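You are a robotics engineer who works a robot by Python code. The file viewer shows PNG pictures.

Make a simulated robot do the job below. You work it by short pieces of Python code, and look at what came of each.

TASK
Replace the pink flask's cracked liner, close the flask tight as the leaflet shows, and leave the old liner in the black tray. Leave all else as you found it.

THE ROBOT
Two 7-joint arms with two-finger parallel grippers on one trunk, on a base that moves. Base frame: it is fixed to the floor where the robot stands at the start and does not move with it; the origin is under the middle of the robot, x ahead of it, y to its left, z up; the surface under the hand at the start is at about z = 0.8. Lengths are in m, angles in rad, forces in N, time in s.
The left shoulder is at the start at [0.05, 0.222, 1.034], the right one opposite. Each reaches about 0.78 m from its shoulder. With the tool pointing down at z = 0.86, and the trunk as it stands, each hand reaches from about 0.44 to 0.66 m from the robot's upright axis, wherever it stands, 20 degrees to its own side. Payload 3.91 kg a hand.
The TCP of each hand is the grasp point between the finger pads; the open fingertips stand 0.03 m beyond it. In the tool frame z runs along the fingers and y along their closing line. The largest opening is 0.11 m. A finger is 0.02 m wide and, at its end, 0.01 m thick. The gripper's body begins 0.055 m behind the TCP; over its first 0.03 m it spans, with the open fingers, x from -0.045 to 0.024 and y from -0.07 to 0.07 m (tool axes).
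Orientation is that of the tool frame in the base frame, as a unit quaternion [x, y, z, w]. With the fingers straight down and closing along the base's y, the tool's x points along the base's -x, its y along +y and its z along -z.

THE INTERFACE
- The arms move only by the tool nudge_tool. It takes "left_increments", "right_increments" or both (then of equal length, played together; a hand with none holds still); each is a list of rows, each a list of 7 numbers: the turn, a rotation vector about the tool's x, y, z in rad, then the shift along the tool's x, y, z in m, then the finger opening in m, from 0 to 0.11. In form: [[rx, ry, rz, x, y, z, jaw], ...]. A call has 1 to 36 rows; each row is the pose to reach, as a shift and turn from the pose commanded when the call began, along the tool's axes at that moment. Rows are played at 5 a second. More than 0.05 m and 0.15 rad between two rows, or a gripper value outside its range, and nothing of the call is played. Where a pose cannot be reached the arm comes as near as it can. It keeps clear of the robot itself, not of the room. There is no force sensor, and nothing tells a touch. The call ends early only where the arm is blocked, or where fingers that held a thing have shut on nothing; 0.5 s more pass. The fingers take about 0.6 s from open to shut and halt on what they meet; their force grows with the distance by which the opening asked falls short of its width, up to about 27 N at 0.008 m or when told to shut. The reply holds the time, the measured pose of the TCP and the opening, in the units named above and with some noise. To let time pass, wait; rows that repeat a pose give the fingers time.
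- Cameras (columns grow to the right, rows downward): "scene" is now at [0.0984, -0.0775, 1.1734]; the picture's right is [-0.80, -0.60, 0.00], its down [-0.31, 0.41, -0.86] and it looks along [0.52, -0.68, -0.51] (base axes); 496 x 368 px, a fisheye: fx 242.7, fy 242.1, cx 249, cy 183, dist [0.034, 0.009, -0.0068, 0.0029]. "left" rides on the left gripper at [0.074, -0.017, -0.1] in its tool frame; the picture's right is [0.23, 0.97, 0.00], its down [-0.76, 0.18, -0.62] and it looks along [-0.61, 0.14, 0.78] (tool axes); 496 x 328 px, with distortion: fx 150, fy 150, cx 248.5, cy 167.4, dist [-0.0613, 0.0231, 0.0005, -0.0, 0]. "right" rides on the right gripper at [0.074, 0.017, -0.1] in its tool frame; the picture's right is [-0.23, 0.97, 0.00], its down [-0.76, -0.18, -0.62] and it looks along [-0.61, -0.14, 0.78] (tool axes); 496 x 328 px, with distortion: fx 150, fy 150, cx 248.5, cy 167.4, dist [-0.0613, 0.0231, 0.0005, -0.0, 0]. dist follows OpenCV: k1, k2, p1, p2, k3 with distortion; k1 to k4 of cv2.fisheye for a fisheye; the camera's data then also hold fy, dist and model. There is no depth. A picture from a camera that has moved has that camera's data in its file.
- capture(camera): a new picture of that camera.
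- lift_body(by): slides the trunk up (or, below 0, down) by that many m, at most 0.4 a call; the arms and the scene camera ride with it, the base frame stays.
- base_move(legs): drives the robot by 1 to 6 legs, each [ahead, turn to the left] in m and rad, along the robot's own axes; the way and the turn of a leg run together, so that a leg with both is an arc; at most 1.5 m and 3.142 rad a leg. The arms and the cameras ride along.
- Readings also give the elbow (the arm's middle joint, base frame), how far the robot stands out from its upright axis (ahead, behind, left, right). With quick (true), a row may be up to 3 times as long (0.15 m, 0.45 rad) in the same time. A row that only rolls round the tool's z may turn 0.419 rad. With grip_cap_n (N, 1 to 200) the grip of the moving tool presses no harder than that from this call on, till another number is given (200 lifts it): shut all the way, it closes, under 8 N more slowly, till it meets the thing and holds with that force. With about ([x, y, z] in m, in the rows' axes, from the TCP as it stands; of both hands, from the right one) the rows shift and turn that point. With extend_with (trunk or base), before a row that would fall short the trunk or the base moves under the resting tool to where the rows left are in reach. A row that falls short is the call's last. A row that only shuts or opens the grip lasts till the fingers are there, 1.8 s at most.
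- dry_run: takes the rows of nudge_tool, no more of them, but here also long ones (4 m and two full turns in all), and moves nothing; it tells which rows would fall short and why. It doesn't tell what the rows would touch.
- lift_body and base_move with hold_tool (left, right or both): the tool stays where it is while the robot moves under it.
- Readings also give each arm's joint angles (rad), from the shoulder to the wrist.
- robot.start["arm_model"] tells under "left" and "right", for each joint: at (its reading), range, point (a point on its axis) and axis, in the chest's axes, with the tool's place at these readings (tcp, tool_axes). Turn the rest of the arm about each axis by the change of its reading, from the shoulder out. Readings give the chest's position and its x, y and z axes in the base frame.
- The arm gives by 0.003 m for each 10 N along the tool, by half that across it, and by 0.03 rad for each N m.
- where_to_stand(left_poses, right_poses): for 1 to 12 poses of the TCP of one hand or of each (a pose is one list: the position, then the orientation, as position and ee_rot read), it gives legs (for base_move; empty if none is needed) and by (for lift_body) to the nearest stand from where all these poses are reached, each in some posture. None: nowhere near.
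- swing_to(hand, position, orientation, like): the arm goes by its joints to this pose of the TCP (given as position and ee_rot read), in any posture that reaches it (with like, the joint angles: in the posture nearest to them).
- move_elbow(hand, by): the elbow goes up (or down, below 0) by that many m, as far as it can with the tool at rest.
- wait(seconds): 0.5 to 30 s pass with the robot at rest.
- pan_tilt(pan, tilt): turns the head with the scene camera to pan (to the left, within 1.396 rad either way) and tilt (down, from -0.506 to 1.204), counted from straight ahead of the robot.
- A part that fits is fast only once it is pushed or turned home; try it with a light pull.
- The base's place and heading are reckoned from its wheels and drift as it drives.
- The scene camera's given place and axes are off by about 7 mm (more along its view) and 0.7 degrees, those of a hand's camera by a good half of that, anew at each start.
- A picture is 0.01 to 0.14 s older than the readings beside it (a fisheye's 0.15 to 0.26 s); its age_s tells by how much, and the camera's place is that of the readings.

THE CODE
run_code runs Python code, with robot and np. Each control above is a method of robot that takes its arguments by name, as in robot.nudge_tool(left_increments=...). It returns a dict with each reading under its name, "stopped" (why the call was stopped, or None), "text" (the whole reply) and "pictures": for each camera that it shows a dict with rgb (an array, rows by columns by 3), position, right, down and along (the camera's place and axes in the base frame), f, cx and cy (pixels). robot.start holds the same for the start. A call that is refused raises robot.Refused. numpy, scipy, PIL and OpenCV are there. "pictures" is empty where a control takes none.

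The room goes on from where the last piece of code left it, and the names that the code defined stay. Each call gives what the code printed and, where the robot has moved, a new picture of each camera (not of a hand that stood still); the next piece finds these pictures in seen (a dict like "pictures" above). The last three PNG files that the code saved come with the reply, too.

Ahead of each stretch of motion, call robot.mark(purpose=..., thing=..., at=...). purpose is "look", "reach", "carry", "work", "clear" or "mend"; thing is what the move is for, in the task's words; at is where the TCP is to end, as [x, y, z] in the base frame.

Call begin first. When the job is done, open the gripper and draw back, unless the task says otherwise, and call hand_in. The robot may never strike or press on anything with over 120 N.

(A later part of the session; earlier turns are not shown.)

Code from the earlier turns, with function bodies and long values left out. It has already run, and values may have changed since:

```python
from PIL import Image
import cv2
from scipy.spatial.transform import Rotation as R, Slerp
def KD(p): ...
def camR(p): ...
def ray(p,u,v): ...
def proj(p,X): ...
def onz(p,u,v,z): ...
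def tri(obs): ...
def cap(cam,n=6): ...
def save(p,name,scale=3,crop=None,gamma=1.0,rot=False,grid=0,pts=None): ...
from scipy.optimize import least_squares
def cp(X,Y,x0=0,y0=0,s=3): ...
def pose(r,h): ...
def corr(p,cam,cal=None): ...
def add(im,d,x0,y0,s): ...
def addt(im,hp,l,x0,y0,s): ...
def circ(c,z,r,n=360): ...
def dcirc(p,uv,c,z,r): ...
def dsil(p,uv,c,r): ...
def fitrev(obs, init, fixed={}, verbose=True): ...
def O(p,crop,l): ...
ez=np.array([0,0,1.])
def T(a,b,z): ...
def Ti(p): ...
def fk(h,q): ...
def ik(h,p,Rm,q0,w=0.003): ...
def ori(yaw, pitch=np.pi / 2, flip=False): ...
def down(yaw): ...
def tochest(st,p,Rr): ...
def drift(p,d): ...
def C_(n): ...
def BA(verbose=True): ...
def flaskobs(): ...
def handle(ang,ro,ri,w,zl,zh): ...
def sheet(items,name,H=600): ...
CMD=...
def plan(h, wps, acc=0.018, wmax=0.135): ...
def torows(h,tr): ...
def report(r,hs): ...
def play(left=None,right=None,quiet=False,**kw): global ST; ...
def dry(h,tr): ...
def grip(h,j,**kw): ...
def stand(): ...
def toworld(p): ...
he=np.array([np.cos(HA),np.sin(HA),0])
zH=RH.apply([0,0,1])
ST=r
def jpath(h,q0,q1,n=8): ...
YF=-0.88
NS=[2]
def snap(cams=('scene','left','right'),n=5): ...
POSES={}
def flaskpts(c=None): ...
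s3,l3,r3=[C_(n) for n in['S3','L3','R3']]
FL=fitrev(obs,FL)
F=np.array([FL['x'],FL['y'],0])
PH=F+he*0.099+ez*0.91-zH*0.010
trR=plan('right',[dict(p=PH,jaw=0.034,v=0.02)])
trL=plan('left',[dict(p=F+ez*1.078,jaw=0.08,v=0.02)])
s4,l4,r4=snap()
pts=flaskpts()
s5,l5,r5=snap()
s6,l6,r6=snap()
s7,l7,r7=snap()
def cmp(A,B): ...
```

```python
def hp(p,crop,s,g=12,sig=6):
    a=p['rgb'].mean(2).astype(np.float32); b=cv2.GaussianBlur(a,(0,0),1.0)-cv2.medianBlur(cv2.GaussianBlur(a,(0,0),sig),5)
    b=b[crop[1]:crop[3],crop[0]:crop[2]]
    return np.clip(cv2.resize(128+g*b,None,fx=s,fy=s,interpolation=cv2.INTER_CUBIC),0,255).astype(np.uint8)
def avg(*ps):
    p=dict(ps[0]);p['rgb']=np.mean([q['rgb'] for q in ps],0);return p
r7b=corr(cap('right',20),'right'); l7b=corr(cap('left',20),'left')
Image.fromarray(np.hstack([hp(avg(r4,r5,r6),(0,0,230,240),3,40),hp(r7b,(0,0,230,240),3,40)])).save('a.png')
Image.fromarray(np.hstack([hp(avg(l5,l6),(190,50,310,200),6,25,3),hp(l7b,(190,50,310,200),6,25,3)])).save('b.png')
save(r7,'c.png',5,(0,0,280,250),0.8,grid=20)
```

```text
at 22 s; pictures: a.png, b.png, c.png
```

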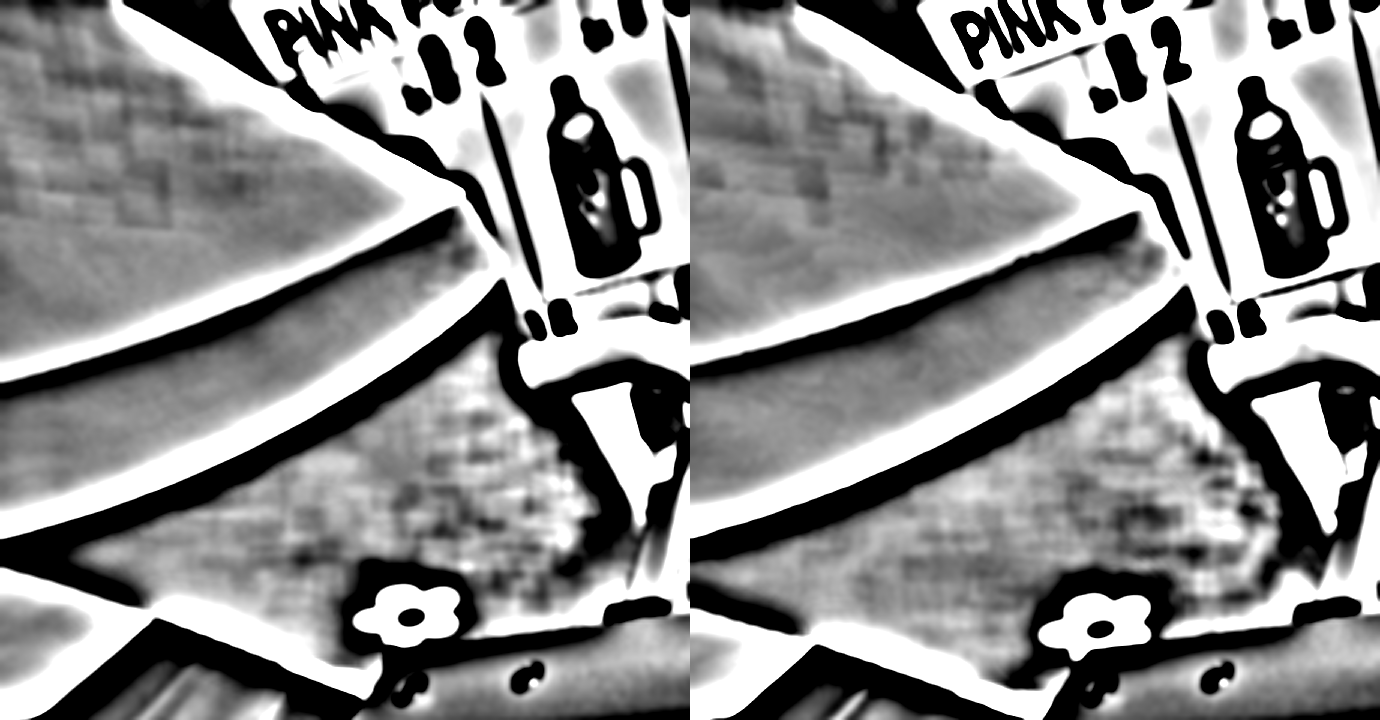

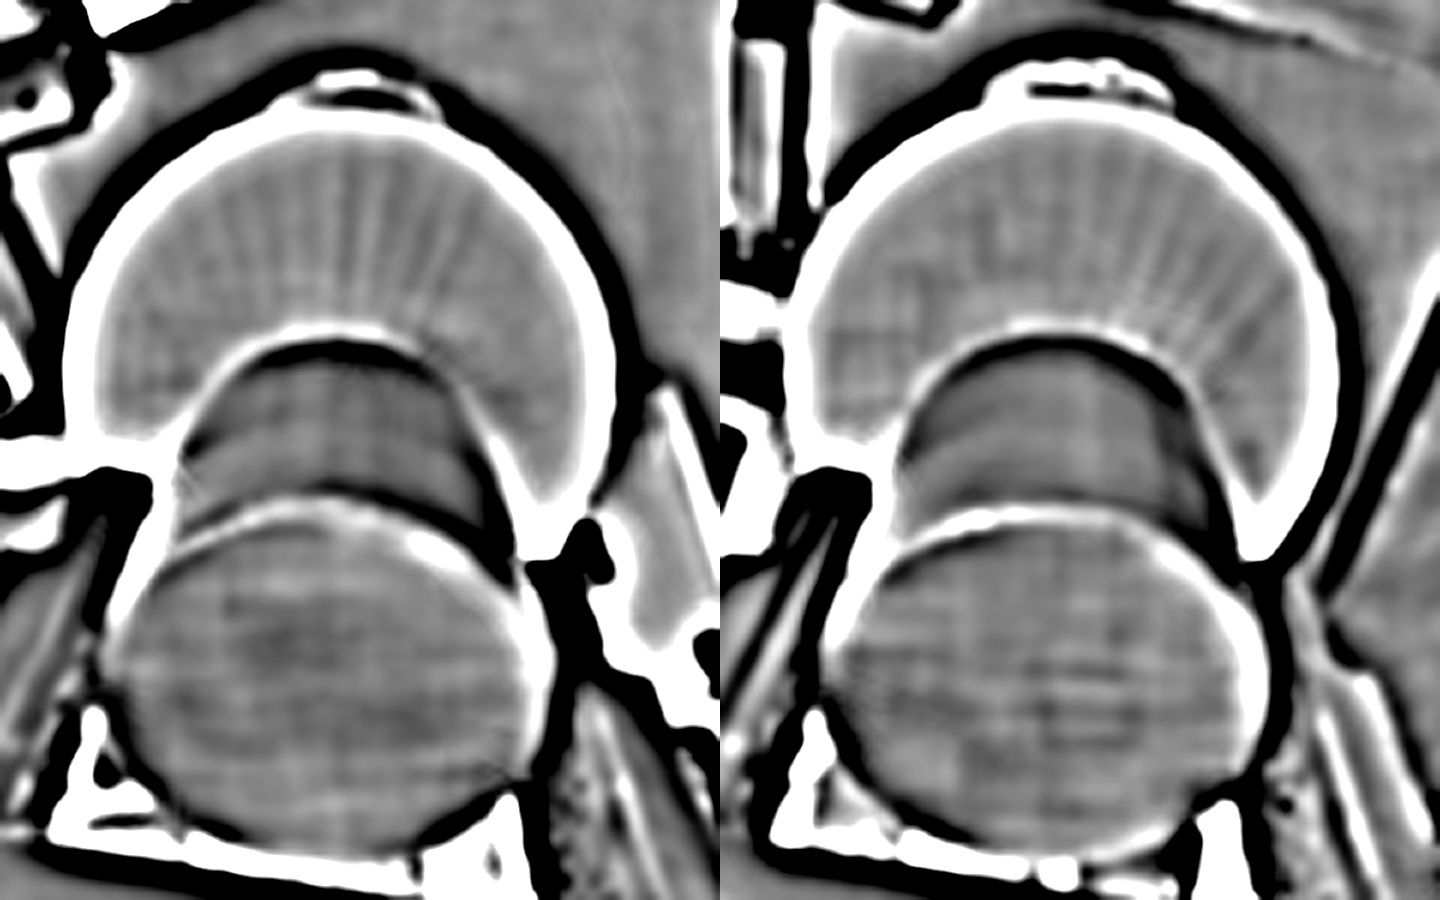

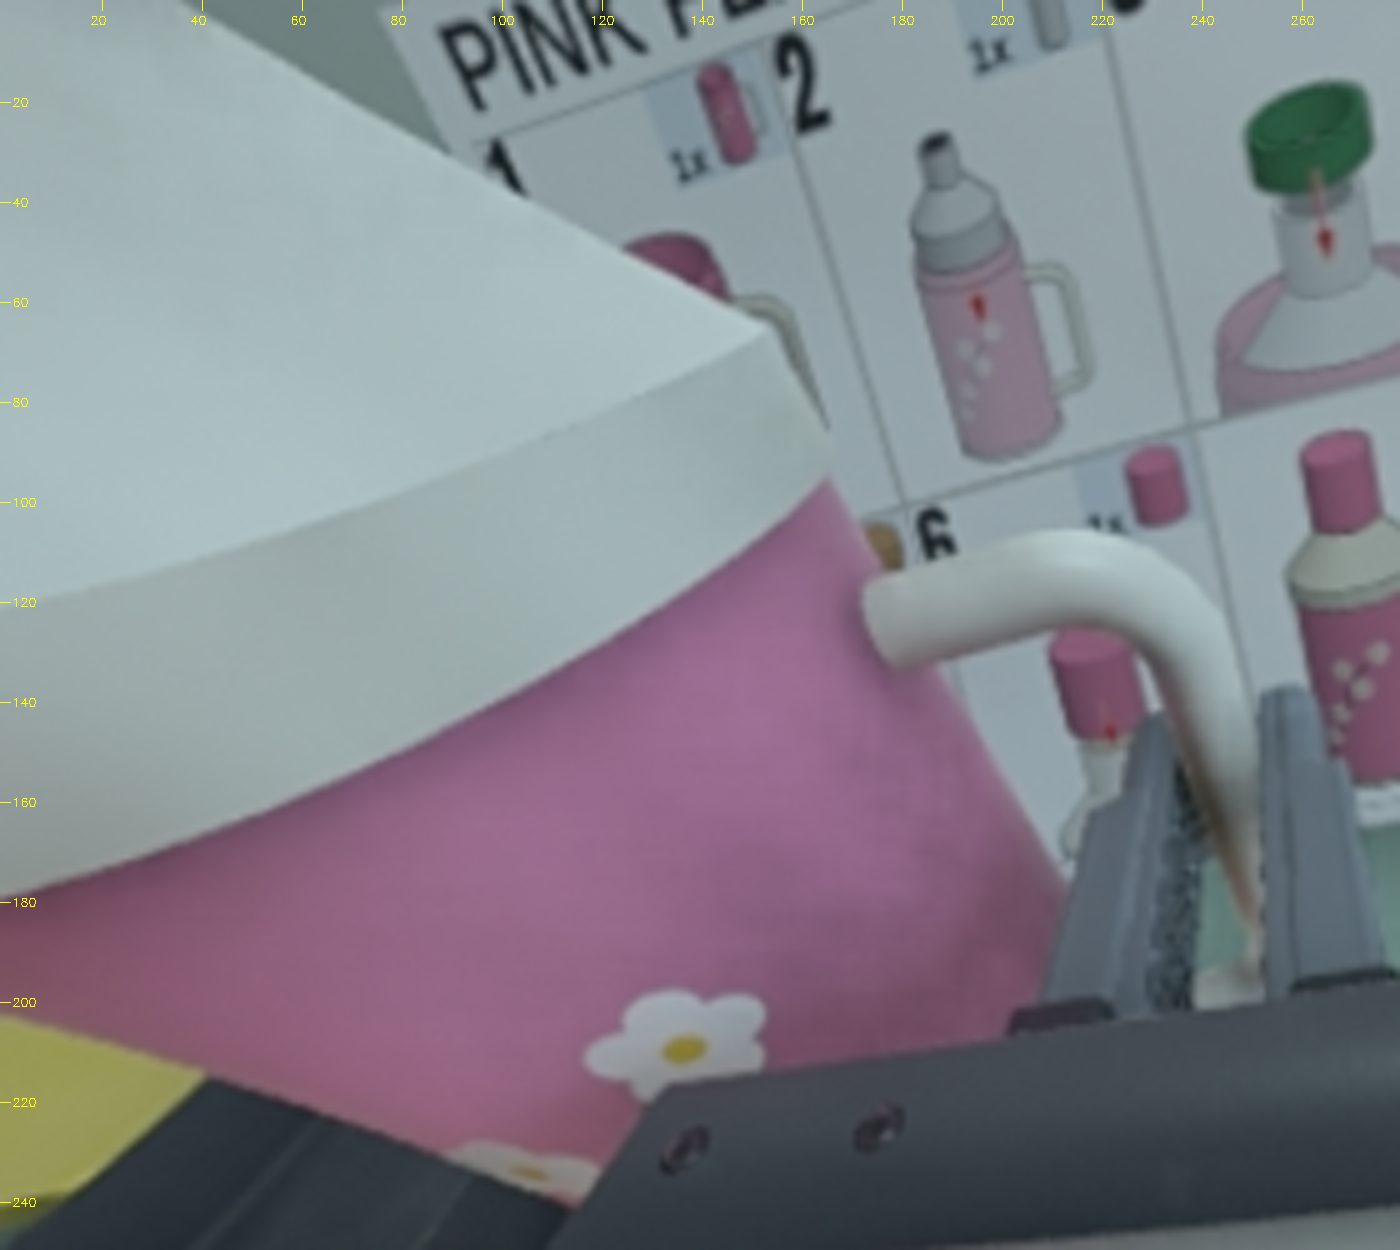

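```python
from scipy.ndimage import map_coordinates
def edge_find(p,q,nrm,rng):
    ts=np.arange(-rng-1,rng+1.01,0.25); tg=np.c_[-nrm[:,1],nrm[:,0]]; prof=0
    for o in(-1,0,1):
        X=q[:,None,:]+ts[None,:,None]*nrm[:,None,:]+o*tg[:,None,:]
        prof=prof+np.stack([map_coordinates(p['rgb'][:,:,c],[X[...,1],X[...,0]],order=1,mode='nearest') for c in range(3)],-1)/3
    g=np.linalg.norm(prof[:,8:]-prof[:,:-8],axis=2); t=ts[4:-4]; i=g.argmax(1); out=np.zeros(len(q))
    for k in range(len(q)):
        m=(np.abs(t-t[i[k]])<=1.25); w=np.maximum(g[k,m]-0.6*g[k,i[k]],0); out[k]=(w*t[m]).sum()/max(w.sum(),1e-9)
    ok=(g.max(1)>9)&(i>0)&(i<len(t)-1)
    return q+out[:,None]*nrm,ok
def boxhit(o,X,hp,lo,hi):
    a=hp[1].inv().apply(o-hp[0]); d=hp[1].inv().apply(X-o); d=np.where(np.abs(d)<1e-9,1e-9,d)
    t0=(np.array(lo)-a)/d;t1=(np.array(hi)-a)/d; tn=np.minimum(t0,t1).max(1);tf=np.maximum(t0,t1).min(1)
    return (tn<tf)&(tn<1)&(tf>0)
def handhit(o,X,hands,ext=0.0):
    hit=np.zeros(len(X),bool); d=X-o; X=X+d/np.linalg.norm(d,axis=1)[:,None]*ext
    for hp,w in hands:
        for lo,hi in [((-.013,w/2-.002,-.06),(.013,w/2+.02,.033)),((-.013,-w/2-.02,-.06),(.013,-w/2+.002,.033)),((-.047,-.066,-.12),(.026,.066,-.052))]:
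            hit|=boxhit(o,X,hp,lo,hi)
        if np.linalg.norm(hp[1].inv().apply(o-hp[0])-[.074,0,-.1])>0.04: hit|=boxhit(o,X,hp,(.05,-.045,-.14),(.105,.045,-.08))
    return hit
def frame(v):
    Q=R.from_rotvec([v.get('tx',0),v.get('ty',0),0]); piv=np.array([0,0,v.get('zp',1.0)])
    return Q,np.array([v['x'],v['y'],piv[2]+v.get('dz',0)])-Q.apply(piv)
def feat(v,f,p,th):
    # f: ('c',z,r) circle or ('s',z0,z1,r) silhouette ; returns world points
    Q,o=frame(v)
    if f[0]=='c': L=np.c_[f[2]*np.cos(th),f[2]*np.sin(th),np.full(len(th),f[1])]
    else:
        c=Q.inv().apply(p['position']-o); a=np.arctan2(c[1],c[0]); b=np.arccos(np.clip(f[3]/np.hypot(*c[:2]),-1,1))
        u=(th/np.pi)%1; an=a+np.where(th<np.pi,b,-b); L=np.c_[f[3]*np.cos(an),f[3]*np.sin(an),f[1]+(f[2]-f[1])*u]
    return Q.apply(L)+o
def efit(model,v0,free,pics,hands=(),rngs=(5,3,2,1.5),show=None,verbose=True,only=None):
    v=dict(v0); th=(np.arange(120)+.5)*2*np.pi/120
    for rng in rngs:
        fs,prof=model(v); Q,o=frame(v); items=[]
        for ip,p in enumerate(pics):
            H,W=p['rgb'].shape[:2]
            for k,f in fs.items():
                if only and only[ip] and k not in only[ip]: continue
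                X=feat(v,f,p,th); cz=(X-p['position'])@p['along']; dd=np.linalg.norm(X-p['position'],axis=1)
                q=proj(p,X); tg=proj(p,feat(v,f,p,th+1e-3))-q; tg/=np.linalg.norm(tg,axis=1)[:,None]+1e-12; n=np.c_[tg[:,1],-tg[:,0]]
                ok=(cz>0.3*dd)&(q[:,0]>3)&(q[:,0]<W-4)&(q[:,1]>3)&(q[:,1]<H-4)&~handhit(p['position'],X,hands,0.02)
                u=(p['position']-X)/dd[:,None]
                for s in np.arange(0.003,0.25,0.003):
                    L=Q.inv().apply(X+u*s-o); ok&=~((np.hypot(L[:,0],L[:,1])<np.interp(L[:,2],*zip(*prof),left=0,right=0)-0.0002)&(s<dd))
                if ok.sum()<3: continue
                e,g=edge_find(p,q[ok],n[ok],rng)
                if g.sum(): items.append((ip,k,th[ok][g],e[g],n[ok][g]))
        def fn(x):
            w=dict(v);w.update(zip(free,x)); fs,_=model(w)
            return np.concatenate([((proj(pics[ip],feat(w,fs[k],pics[ip],t))-e)*n).sum(1) for ip,k,t,e,n in items]+[(x-x0)/0.05])
        x0=np.array([v.get(k,0.) for k in free]); s=least_squares(fn,x0,loss='cauchy',f_scale=max(0.4,rng/4),x_scale=0.005); v.update(zip(free,s.x))
    if verbose: print({k:round(float(v[k]),4) for k in free},'n',len(s.fun),'med',round(float(np.median(np.abs(s.fun))),2))
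    if show:
        fs,_=model(v); its=[]
        for ip,p in enumerate(pics):
            X=[feat(v,fs[k],p,t) for i,k,t,e,n in items if i==ip]
            if not X: continue
            X=np.vstack(X); q=proj(p,X); H,W=p['rgb'].shape[:2]
            its.append((p,(max(0,int(q[:,0].min())-10),max(0,int(q[:,1].min())-10),min(W,int(q[:,0].max())+10),min(H,int(q[:,1].max())+10)),X))
        sheet(its,show,600)
    return v
def m_full(v):
    s=v.get('ds',0);c=v.get('dc',0)+s
    fs={'bot':('c',v['z0'],v['rb']),'body':('s',v['z0']+.01,v['z1']-.01,v['rb']),'b1':('c',v['z1']+s,v['rs']),'b2':('c',v['z2']+s,v['rs']),'c1':('c',v['z3']+c,v['rc']),'c2':('c',v['z4']+c,v['rc']),'cup':('s',v['z3']+c,v['z4']+c,v['rc'])}
    return fs,[(v['z0'],v['rb']),(v['z1']+s-1e-4,v['rb']),(v['z1']+s,v['rs']),(v['z2']+s,v['rs']),(1.026+s,.025),(v['z3']+c-1e-4,.025),(v['z3']+c,v['rc']),(v['z4']+c,v['rc'])]
def hands(n,wl,wr=0.0134): return [(POSES[n][0],wl),(POSES[n][1],wr)]
V0=efit(m_full,FL,list(FL),[C_('S2'),C_('L2'),s3,l3,r3],hands(3,.084,.04),show='a.png')
for n,pp,w in((4,(s4,l4,r4),.08),(5,(s5,l5,r5),.0575),(6,(s6,l6,r6),.0575),(7,(s7,l7,r7),.0575)):
    print(n); v=efit(m_full,V0,['x','y','tx','ty','dz','dc'],pp,hands(n,w),show='b.png')
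    efit(m_full,v,['x','y','tx','ty','dz','dc'],pp[1:2],hands(n,w))
```

```text
{'x': 0.3666, 'y': -0.4121, 'rb': 0.0559, 'rs': 0.0582, 'rc': 0.0287, 'z1': 0.9755, 'z2': 0.9918, 'z3': 1.0301, 'z4': 1.089, 'z0': 0.7995} n 2222 med 0.25
4
{'x': 0.3655, 'y': -0.4125, 'tx': -0.0015, 'ty': -0.0014, 'dz': -0.0005, 'dc': 0.0009} n 971 med 0.25
{'x': 0.3653, 'y': -0.4127, 'tx': -0.0059, 'ty': -0.0018, 'dz': 0.0003, 'dc': 0.0009} n 370 med 0.16
5
{'x': 0.3666, 'y': -0.4136, 'tx': -0.0035, 'ty': -0.0002, 'dz': -0.0009, 'dc': -0.0001} n 733 med 0.21
{'x': 0.3668, 'y': -0.4134, 'tx': -0.0005, 'ty': -0.0015, 'dz': -0.0004, 'dc': -0.0004} n 265 med 0.17
6
{'x': 0.3662, 'y': -0.4122, 'tx': -0.0002, 'ty': -0.002, 'dz': 0.0007, 'dc': 0.0008} n 791 med 0.31
{'x': 0.3665, 'y': -0.412, 'tx': -0.0026, 'ty': -0.0068, 'dz': 0.0024, 'dc': -0.0001} n 273 med 0.16
7
{'x': 0.3623, 'y': -0.4117, 'tx': 0.013, 'ty': 0.0274, 'dz': 0.0002, 'dc': 0.0022} n 763 med 0.39
{'x': 0.3622, 'y': -0.4112, 'tx': 0.0149, 'ty': 0.0268, 'dz': 0.003, 'dc': 0.0004} n 281 med 0.25
at 22 s; pictures: b.png
```

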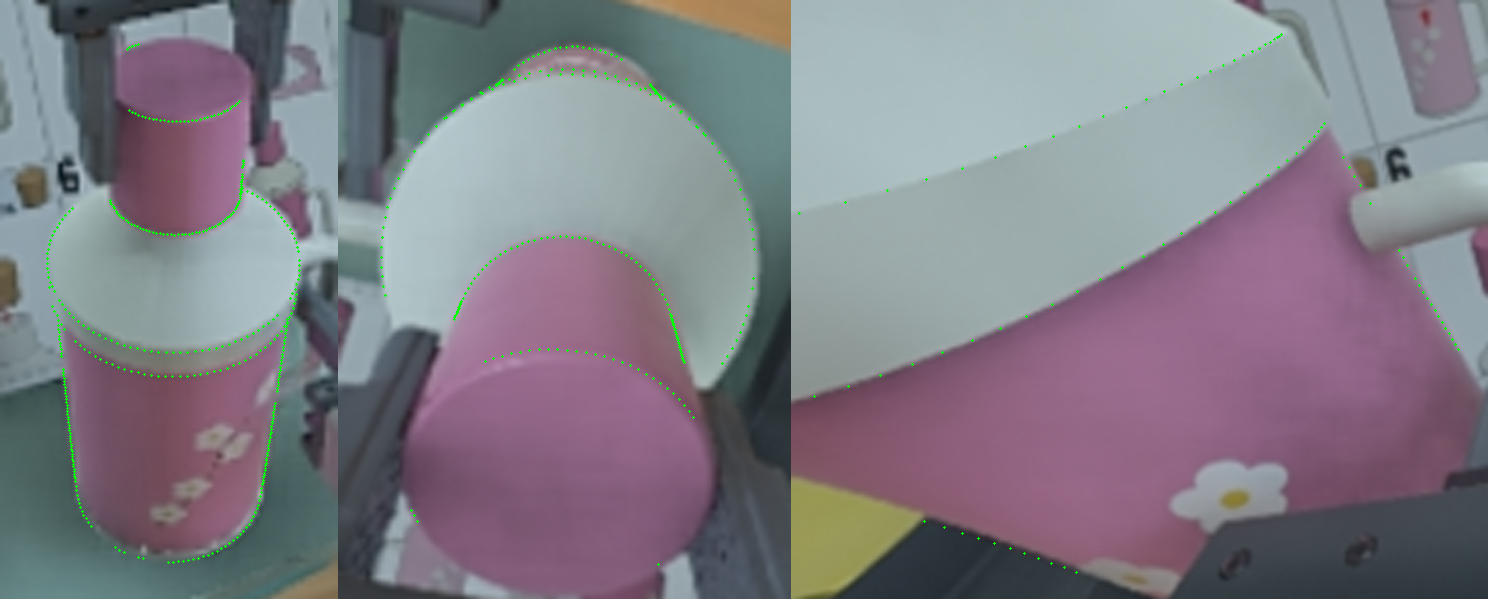

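```python
def roll(y0,y1,z0,z1,c=None,step=0.3):
    c=CMD['left'][0]*[1,1,0] if c is None else c
    n=max(2,int(np.ceil(abs(y1-y0)/step))+1); w=np.ones(n); w[0]=w[-1]=0.5; u=np.cumsum(w)/w.sum()
    c0=CMD['left'][0]*[1,1,0]
    return [(c0+(c-c0)*s+ez*(z0+(z1-z0)*s),down(y0+(y1-y0)*s),CMD['left'][2]) for s in u]
robot.mark(purpose='work',thing="flask's cup",at=(F+ez*1.081).tolist())
play(left=roll(YF+.5,YF+2.0,1.081,1.080,step=0.25)); report(ST,['right'])
P8=snap()
v=efit(m_full,v,['x','y','tx','ty','dz','dc','ds'],P8,hands(8,.0575))
efit(m_full,v,['x','y','tx','ty','dz','dc'],P8[1:2],hands(8,.0575))
cmp((s7,l7,r7),P8)
```

```text
["left joints allow a turn about the tool's z of: [2.967, -2.967]"]
left t 23.5 pos [ 0.365  -0.4148  1.0817] err mm [-1.7 -2.6  1.7] rot err [0.017 0.015 0.003] w 0.0576 q [1.775, 0.267, -1.653, 1.487, -1.351, 1.566, 0.073] chest z 1.213
right t 23.5 pos [ 0.3159 -0.4998  0.9109] err mm [-4.1  0.2 -0.6] rot err [ 0.008 -0.006 -0.007] w 0.0134 q [0.07, 0.407, -0.602, 1.827, -0.258, -0.276, -2.494] chest z 1.213
snap 8
{'x': 0.3604, 'y': -0.416, 'tx': 0.0273, 'ty': 0.0124, 'dz': 0.0027, 'dc': 0.0019, 'ds': -0.0019} n 755 med 0.41
{'x': 0.3598, 'y': -0.4163, 'tx': 0.0276, 'ty': 0.0214, 'dz': 0.0023, 'dc': 0.0027} n 288 med 0.16
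at 23 s; pictures: scene, left, a.png, b.png, c.png
```

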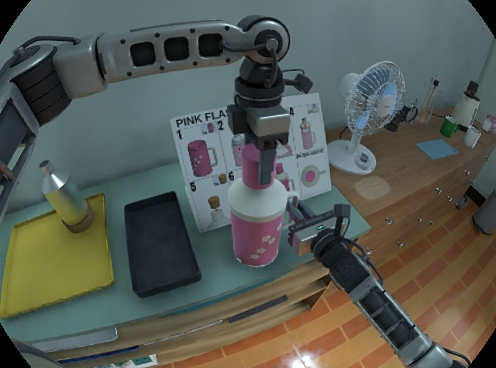

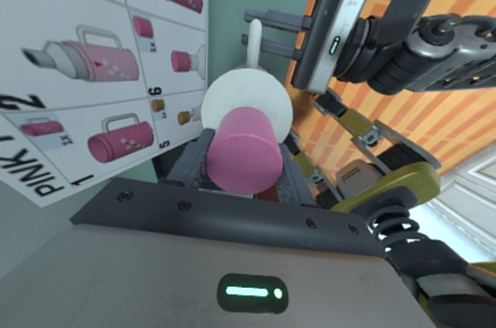

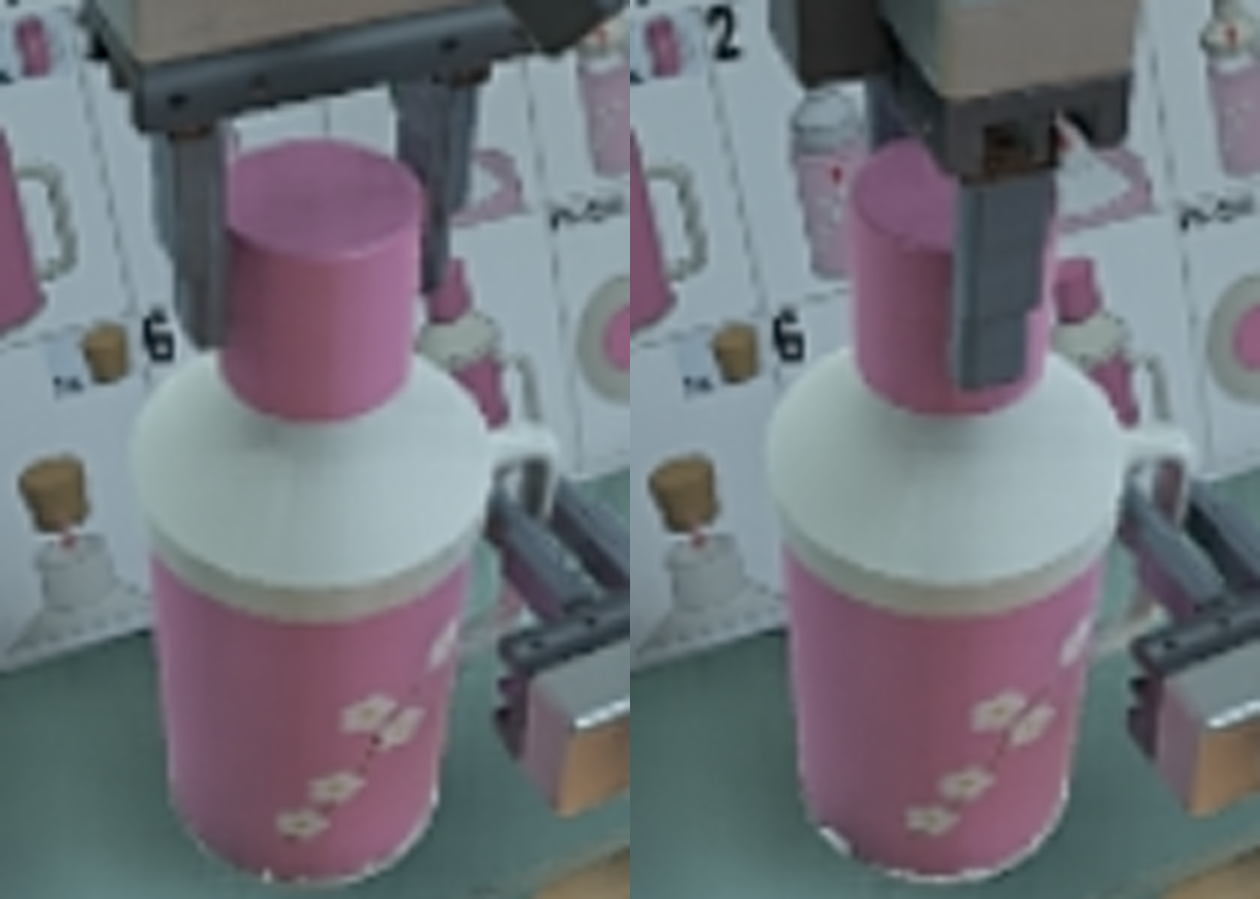

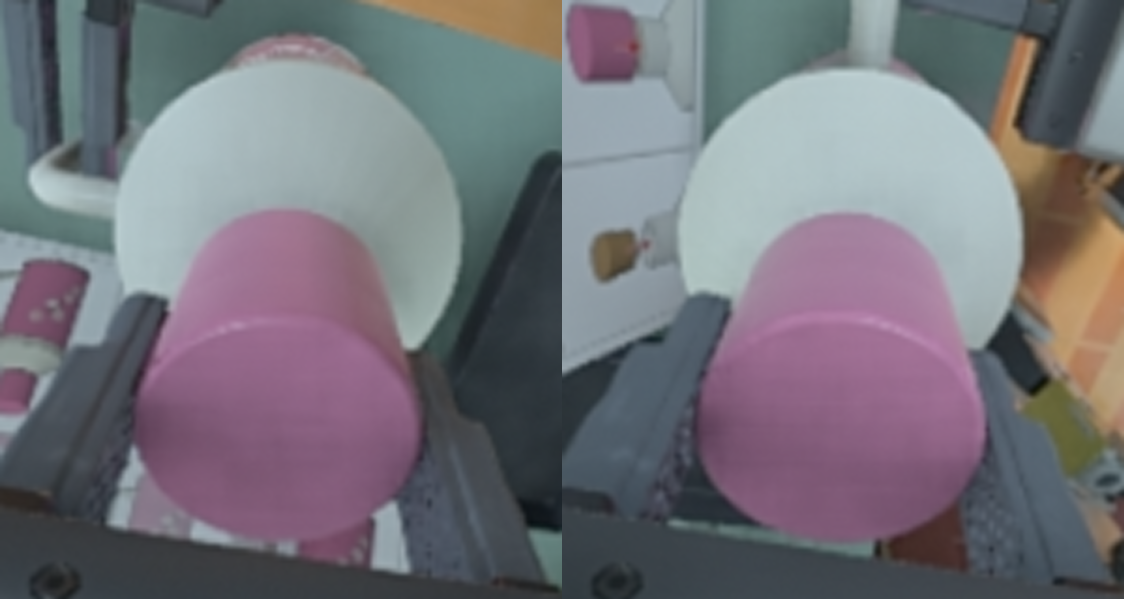

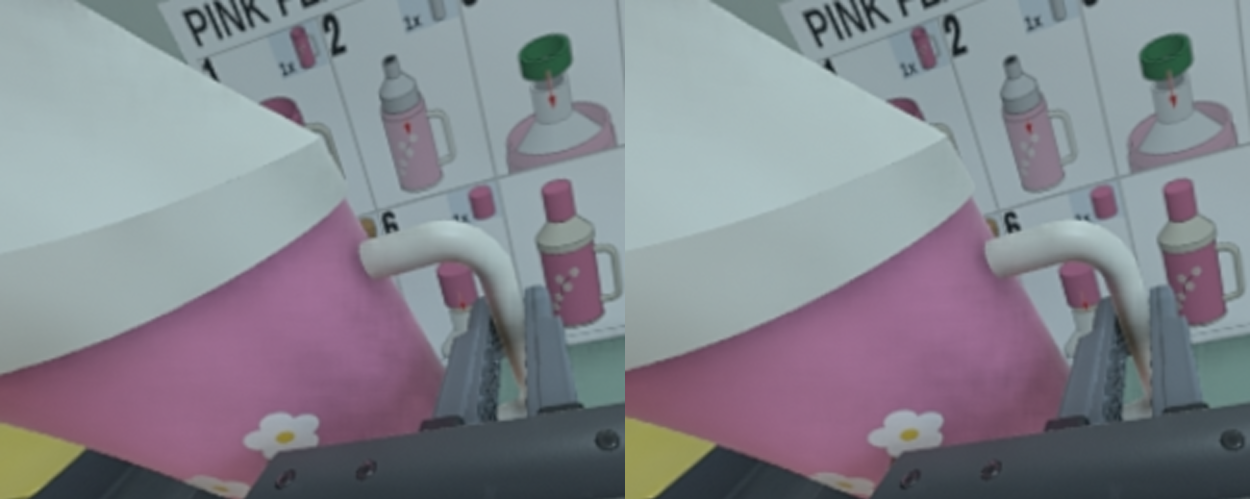

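```python
Fc=np.array([0.3585,-0.4098,0])
robot.mark(purpose='work',thing="flask's cup",at=(Fc+ez*1.087).tolist())
play(left=roll(YF+2.0,YF+4.75,1.080,1.0845,c=Fc,step=0.33)); report(ST,['right'])
P9=snap()
v=efit(m_full,v,['x','y','tx','ty','dz','dc'],P9[:2],hands(9,.0575))
efit(m_full,v,['x','y','tx','ty','dz','dc'],P9[1:2],hands(9,.0575))
play(left=plan('left',[dict(p=Fc+ez*1.0885,v=0.004)])); report(ST,['right'])
P10=snap()
v=efit(m_full,v,['x','y','tx','ty','dz','dc'],P10[:2],hands(10,.0575))
efit(m_full,v,['x','y','tx','ty','dz','dc'],P10[1:2],hands(10,.0575))
cmp(P9,P10)
```

```text
["left joints allow a turn about the tool's z of: [5.76, -0.524]"]
left t 25.8 pos [ 0.3571 -0.4119  1.0816] err mm [-1.4 -2.1 -2.9] rot err [ 0.011 -0.006 -0.   ] w 0.0577 q [1.946, 0.229, -1.873, 1.522, -1.187, 1.401, 2.812] chest z 1.2142
right t 25.8 pos [ 0.3153 -0.4998  0.9113] err mm [-4.7  0.2 -0.2] rot err [-0.001 -0.006 -0.003] w 0.0134 q [0.068, 0.407, -0.602, 1.826, -0.264, -0.265, -2.498] chest z 1.2142
snap 9
{'x': 0.3594, 'y': -0.4117, 'tx': 0.0014, 'ty': 0.0077, 'dz': 0.0009, 'dc': 0.0034} n 735 med 0.26
{'x': 0.3598, 'y': -0.4114, 'tx': 0.0003, 'ty': 0.0064, 'dz': 0.0012, 'dc': 0.0039} n 281 med 0.2
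["left joints allow a turn about the tool's z of: [5.76, -0.524]"]
left t 26.5 pos [ 0.358  -0.4114  1.0837] err mm [-0.5 -1.6 -4.8] rot err [ 0.01  -0.003 -0.005] w 0.0577 q [1.95, 0.232, -1.871, 1.524, -1.183, 1.405, 2.808] chest z 1.2141
right t 26.5 pos [ 0.3164 -0.4984  0.9121] err mm [-3.6  1.6  0.6] rot err [ 0.004 -0.004  0.001] w 0.0134 q [0.072, 0.41, -0.607, 1.831, -0.257, -0.272, -2.496] chest z 1.2141
snap 10
{'x': 0.3586, 'y': -0.4103, 'tx': 0.0095, 'ty': 0.0086, 'dz': 0.0033, 'dc': 0.0031} n 733 med 0.22
{'x': 0.3586, 'y': -0.4103, 'tx': 0.012, 'ty': 0.0101, 'dz': 0.0036, 'dc': 0.0036} n 264 med 0.21
at 27 s; pictures: scene, left, a.png, b.png, c.png
```

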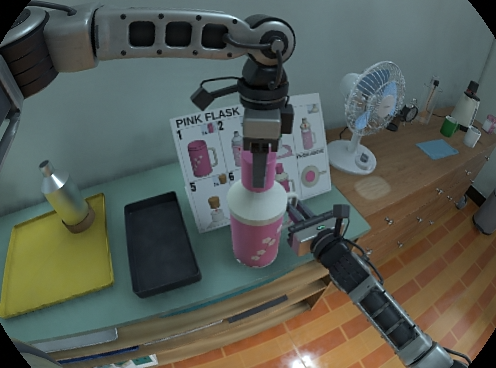

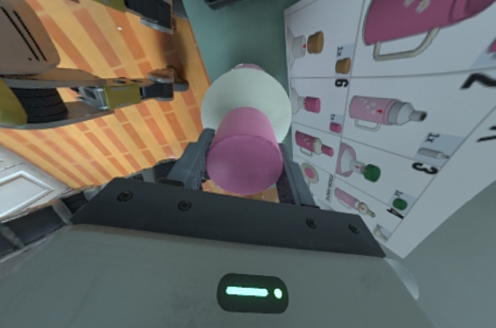

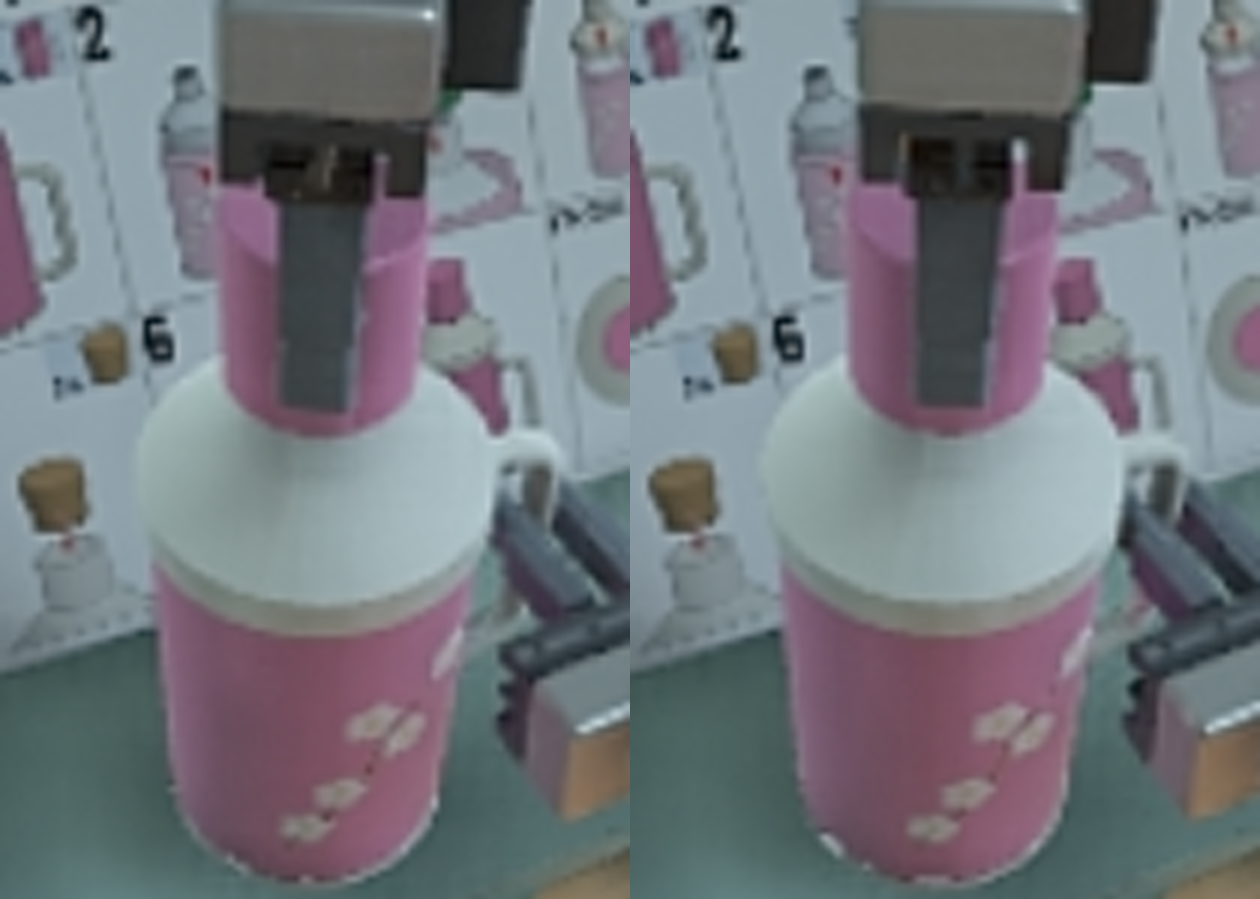

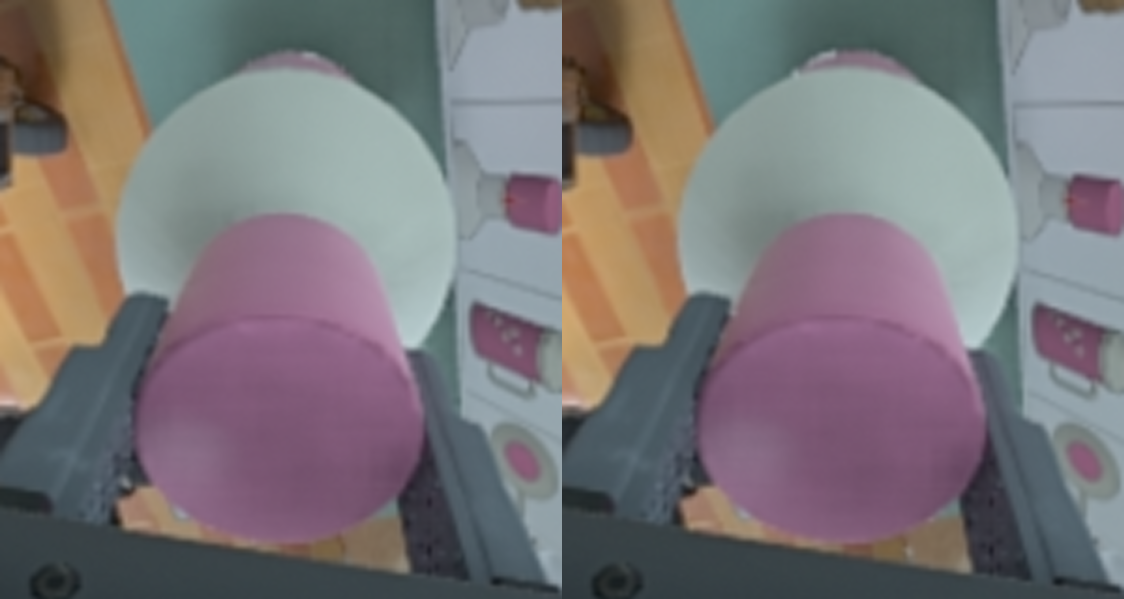

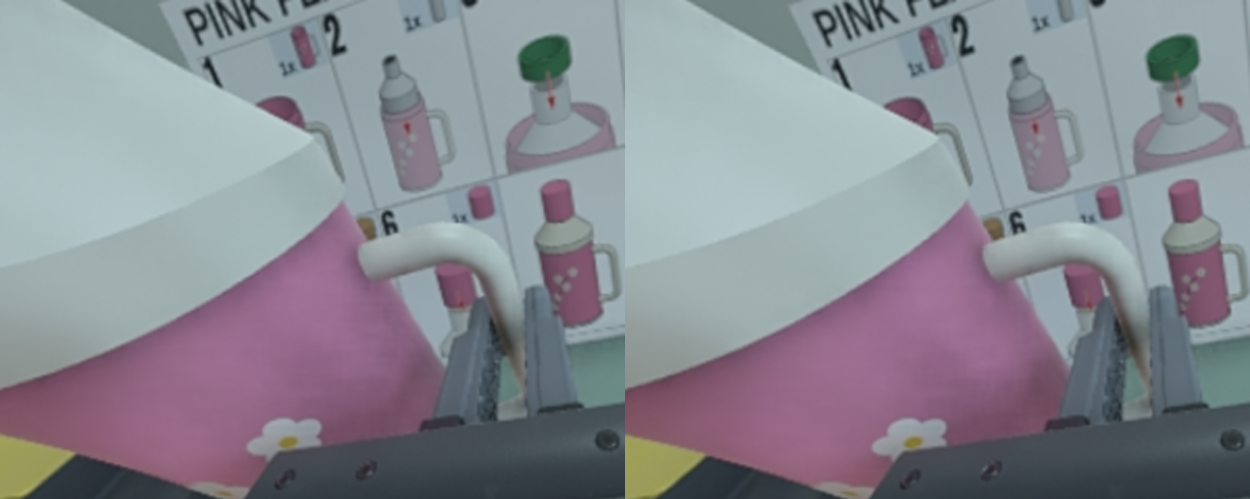

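```python
def setjaw(tr,j): return [(p,Q,j) for p,Q,_ in tr]
robot.mark(purpose='work',thing="flask's cup",at=(Fc+ez*1.081).tolist())
play(left=plan('left',[dict(p=Fc+[0.0,-0.0005,1.0795],v=0.005)])); report(ST,['right'])
grip('left',0.078,quiet=True)
play(left=roll(YF+4.75,YF-0.7,1.0795,1.081,step=0.41)); report(ST,['right'])
P11=snap()
import inspect
EXT=[0.0]
_hh=handhit
def handhit(o,X,hands,ext=0.0): return _hh(o,X,[(hp,w+0.005) for hp,w in hands],EXT[0])
v=efit(m_full,v,['x','y','tx','ty','dz','dc'],P11[:2],hands(11,.078),show='a.png')
v=efit(m_full,v,['x','y','tx','ty','dz','dc'],P11[1:2],hands(11,.078))
```

```text
["left joints allow a turn about the tool's z of: [5.76, -0.175]"]
left t 27.4 pos [ 0.3567 -0.4126  1.0816] err mm [-1.8 -2.3  2.1] rot err [ 0.01  -0.003 -0.003] w 0.0577 q [1.944, 0.23, -1.871, 1.522, -1.189, 1.4, 2.81] chest z 1.2144
right t 27.4 pos [ 0.3161 -0.4984  0.9109] err mm [-3.9  1.6 -0.6] rot err [ 0.002 -0.007 -0.001] w 0.0134 q [0.068, 0.405, -0.602, 1.822, -0.262, -0.264, -2.496] chest z 1.2144
["left joints allow a turn about the tool's z of: [5.76, -0.175]"]
["left joints allow a turn about the tool's z of: [0.349, -6.109]"]
left t 31.7 pos [ 0.3585 -0.4125  1.0791] err mm [ 0.  -2.2 -1.9] rot err [-0.003  0.003 -0.005] w 0.0774 q [1.682, 0.272, -1.531, 1.532, -1.464, 1.641, -2.581] chest z 1.2128
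right t 31.7 pos [ 0.3163 -0.4984  0.911 ] err mm [-3.7  1.6 -0.5] rot err [ 0.002 -0.003  0.004] w 0.0134 q [0.072, 0.412, -0.607, 1.827, -0.258, -0.269, -2.496] chest z 1.2128
snap 11
{'x': 0.3576, 'y': -0.4105, 'tx': -0.0047, 'ty': 0.0009, 'dz': 0.002, 'dc': 0.0029} n 812 med 0.27
{'x': 0.3573, 'y': -0.4107, 'tx': -0.0059, 'ty': 0.0053, 'dz': 0.0018, 'dc': 0.0032} n 386 med 0.18
at 32 s; pictures: scene, left, a.png
```

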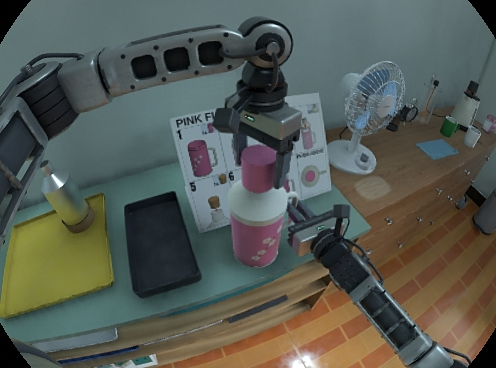

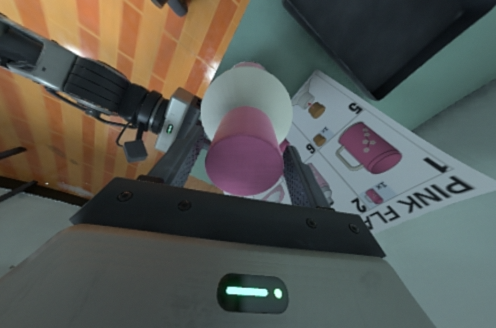

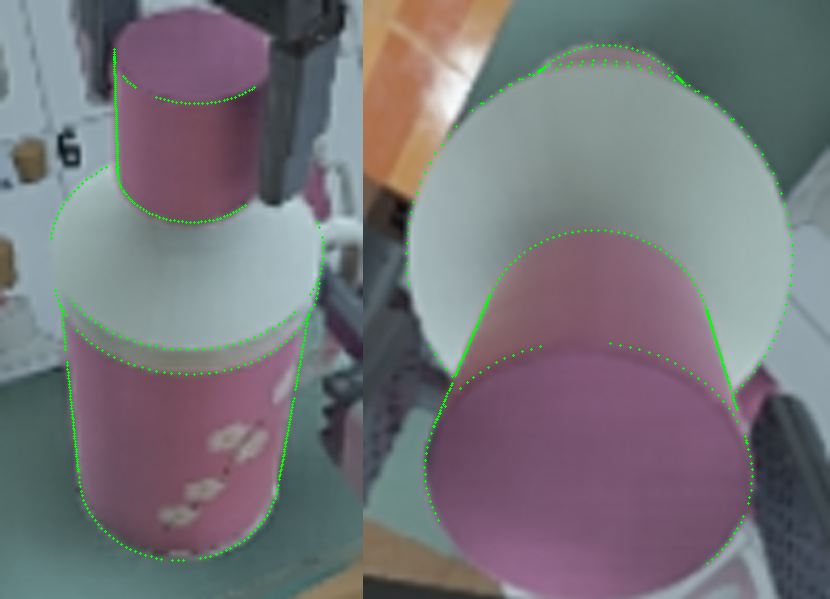

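```python
def hitcyl(p,uv,v,r):
    Q,o=frame(v); a=Q.inv().apply(p['position']-o); d=Q.inv().apply(ray(p,*uv))
    A=d[:2]@d[:2];B=a[:2]@d[:2];Cc=a[:2]@a[:2]-r*r; t=(-B-np.sqrt(max(B*B-A*Cc,0)))/A; X=a+d*t
    return np.array([np.arctan2(X[1],X[0]),X[2]])
def yellow(p,box=(110,175,170,222)):
    a=p['rgb'][box[1]:box[3],box[0]:box[2]]; w=np.maximum(np.minimum(a[...,0],a[...,1])-a[...,2]-25,0); yy,xx=np.mgrid[box[1]:box[3],box[0]:box[2]]
    return (w*xx).sum()/w.sum(),(w*yy).sum()/w.sum()
def bandcheck(n,w,model=m_full,v0=None,show=None):
    pp=[C_(c+str(n)) for c in 'SLR']
    u=efit(model,v0 or V0,['x','y','tx','ty','dz'],pp[:2],hands(n,w),rngs=(7,5,3,2,1.5),verbose=False)
    u2=efit(model,u,['x','y','dz'],pp[2:],hands(n,w),rngs=(7,5,3,2,1.5),verbose=False,show=show)
    print(n,np.array([u[k] for k in['x','y','tx','ty','dz']]),np.array([u2[k] for k in['x','y','dz']]),'flower',np.round(yellow(pp[2]),1),hitcyl(pp[2],yellow(pp[2]),u2,V0['rb']))
for n,w in((4,.08),(5,.0575),(6,.0575),(7,.0575),(8,.0575),(9,.0575),(11,.078)): bandcheck(n,w,v0=dict(V0,dc=0.003,x=.36) if n>8 else V0)
sheet([(r4,(0,0,280,250),None),(P11[2],(0,0,280,250),None)],'a.png',650)
```

```text
4 [ 0.3654 -0.4125 -0.0041 -0.0024  0.0008] [ 0.3657 -0.4122 -0.0007] flower [136.7 205.3] [-3.058   0.9295]
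5 [ 0.3663 -0.4135 -0.007  -0.0047 -0.0003] [ 0.3647 -0.4128 -0.0007] flower [136.7 205.5] [-3.0589  0.93  ]
6 [ 0.3659 -0.4121 -0.0105 -0.0103  0.0025] [ 0.3646 -0.4123  0.0008] flower [136.7 205.5] [-3.0598  0.9304]
7 [ 0.3619 -0.4114  0.0119  0.0261  0.0033] [ 0.3635 -0.4115  0.0035] flower [136.4 209.5] [-2.9764  0.9251]
8 [ 0.3602 -0.4161  0.0286  0.0126  0.0027] [ 0.3622 -0.4145  0.0004] flower [136.  208.2] [-2.9974  0.929 ]
9 [ 0.3595 -0.4116  0.0012  0.0092 -0.0008] [ 0.3595 -0.4109 -0.0003] flower [137.8 211.9] [-2.9665  0.9292]
11 [ 0.3576 -0.4106 -0.0053  0.0002  0.0001] [ 0.3584 -0.4102  0.0005] flower [138.2 212.5] [-2.9687  0.9296]
at 32 s; pictures: a.png
```

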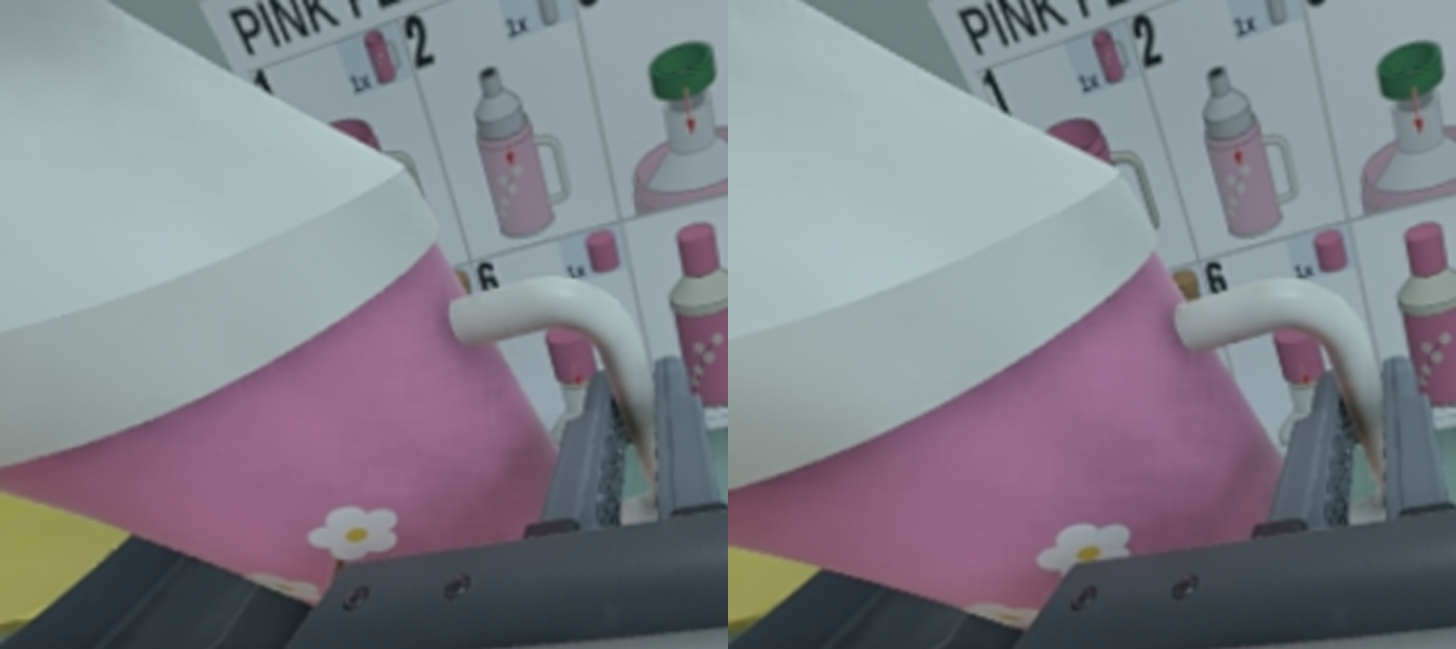

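```python
Fc=np.array([0.3578,-0.4085,0])
robot.mark(purpose='work',thing="flask's cup",at=(Fc+ez*1.087).tolist())
play(left=[(Fc+ez*1.081,down(YF-0.7),0.07),(Fc+ez*1.081,down(YF-0.7),0.0)])
def dcup():
    global v
    l,=snap(('left',)); v=efit(m_full,v,['x','y','tx','ty','dz','dc'],[l],hands(NS[0],.0575))
dcup()
play(left=roll(YF-0.7,YF+1.3,1.081,1.0865,step=0.35)); report(ST,['right']); dcup()
```

```text
["left joints allow a turn about the tool's z of: [0.349, -6.109]"]
left t 32.7 pos [ 0.3583 -0.4105  1.0802] err mm [ 0.5 -2.  -0.8] rot err [-0.003  0.006  0.001] w 0.0577 q [1.681, 0.278, -1.531, 1.539, -1.464, 1.641, -2.571] chest z 1.2128
snap 12
{'x': 0.3577, 'y': -0.4104, 'tx': -0.007, 'ty': 0.005, 'dz': 0.0016, 'dc': 0.0036} n 366 med 0.21
["left joints allow a turn about the tool's z of: [2.443, -3.665]"]
left t 34.5 pos [ 0.3564 -0.4099  1.0825] err mm [-1.4 -1.4 -4. ] rot err [ 0.004 -0.007 -0.003] w 0.0577 q [1.758, 0.271, -1.616, 1.543, -1.396, 1.588, -0.574] chest z 1.2123
right t 34.5 pos [ 0.3164 -0.4994  0.9122] err mm [-3.6  0.6  0.7] rot err [ 0.008 -0.     0.004] w 0.0134 q [0.079, 0.419, -0.613, 1.834, -0.246, -0.279, -2.492] chest z 1.2123
snap 13
{'x': 0.3539, 'y': -0.4112, 'tx': 0.0128, 'ty': -0.014, 'dz': 0.003, 'dc': 0.0052} n 348 med 0.17
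at 35 s; pictures: scene, left
```

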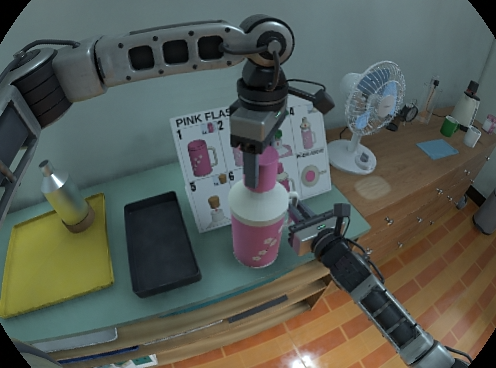

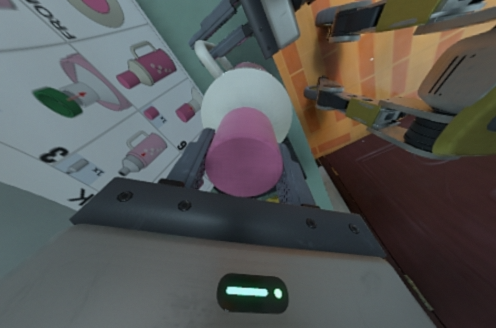

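```python
play(left=roll(YF+1.3,YF+3.0,1.0865,1.0872,step=0.35)); dcup()
if ST['left_position'][2]-CMD['left'][0][2]<-0.0022:
    play(left=roll(YF+3.0,YF+4.75,1.0872,1.0884,step=0.35)); dcup()
report(ST,['right'])
```

```text
["left joints allow a turn about the tool's z of: [4.014, -2.269]"]
left t 36.1 pos [ 0.3575 -0.4122  1.0829] err mm [-0.3 -3.7 -4.3] rot err [ 0.008 -0.002 -0.002] w 0.0577 q [1.843, 0.258, -1.728, 1.531, -1.3, 1.508, 1.098] chest z 1.2128
snap 14
{'x': 0.357, 'y': -0.4137, 'tx': 0.0215, 'ty': 0.0059, 'dz': 0.0033, 'dc': 0.007} n 359 med 0.16
["left joints allow a turn about the tool's z of: [5.76, -0.524]"]
left t 37.7 pos [ 0.3575 -0.4124  1.0881] err mm [-0.3 -3.9 -0.3] rot err [-0.001  0.002  0.002] w 0.0577 q [1.969, 0.239, -1.878, 1.534, -1.169, 1.389, 2.808] chest z 1.2116
snap 15
{'x': 0.3584, 'y': -0.4111, 'tx': 0.0046, 'ty': 0.0145, 'dz': 0.0022, 'dc': 0.0123} n 384 med 0.27
right t 37.7 pos [ 0.3162 -0.4991  0.9105] err mm [-3.8  0.9 -1. ] rot err [ 0.    -0.003 -0.   ] w 0.0134 q [0.072, 0.412, -0.607, 1.831, -0.258, -0.274, -2.498] chest z 1.2116
at 38 s; pictures: scene, left
```

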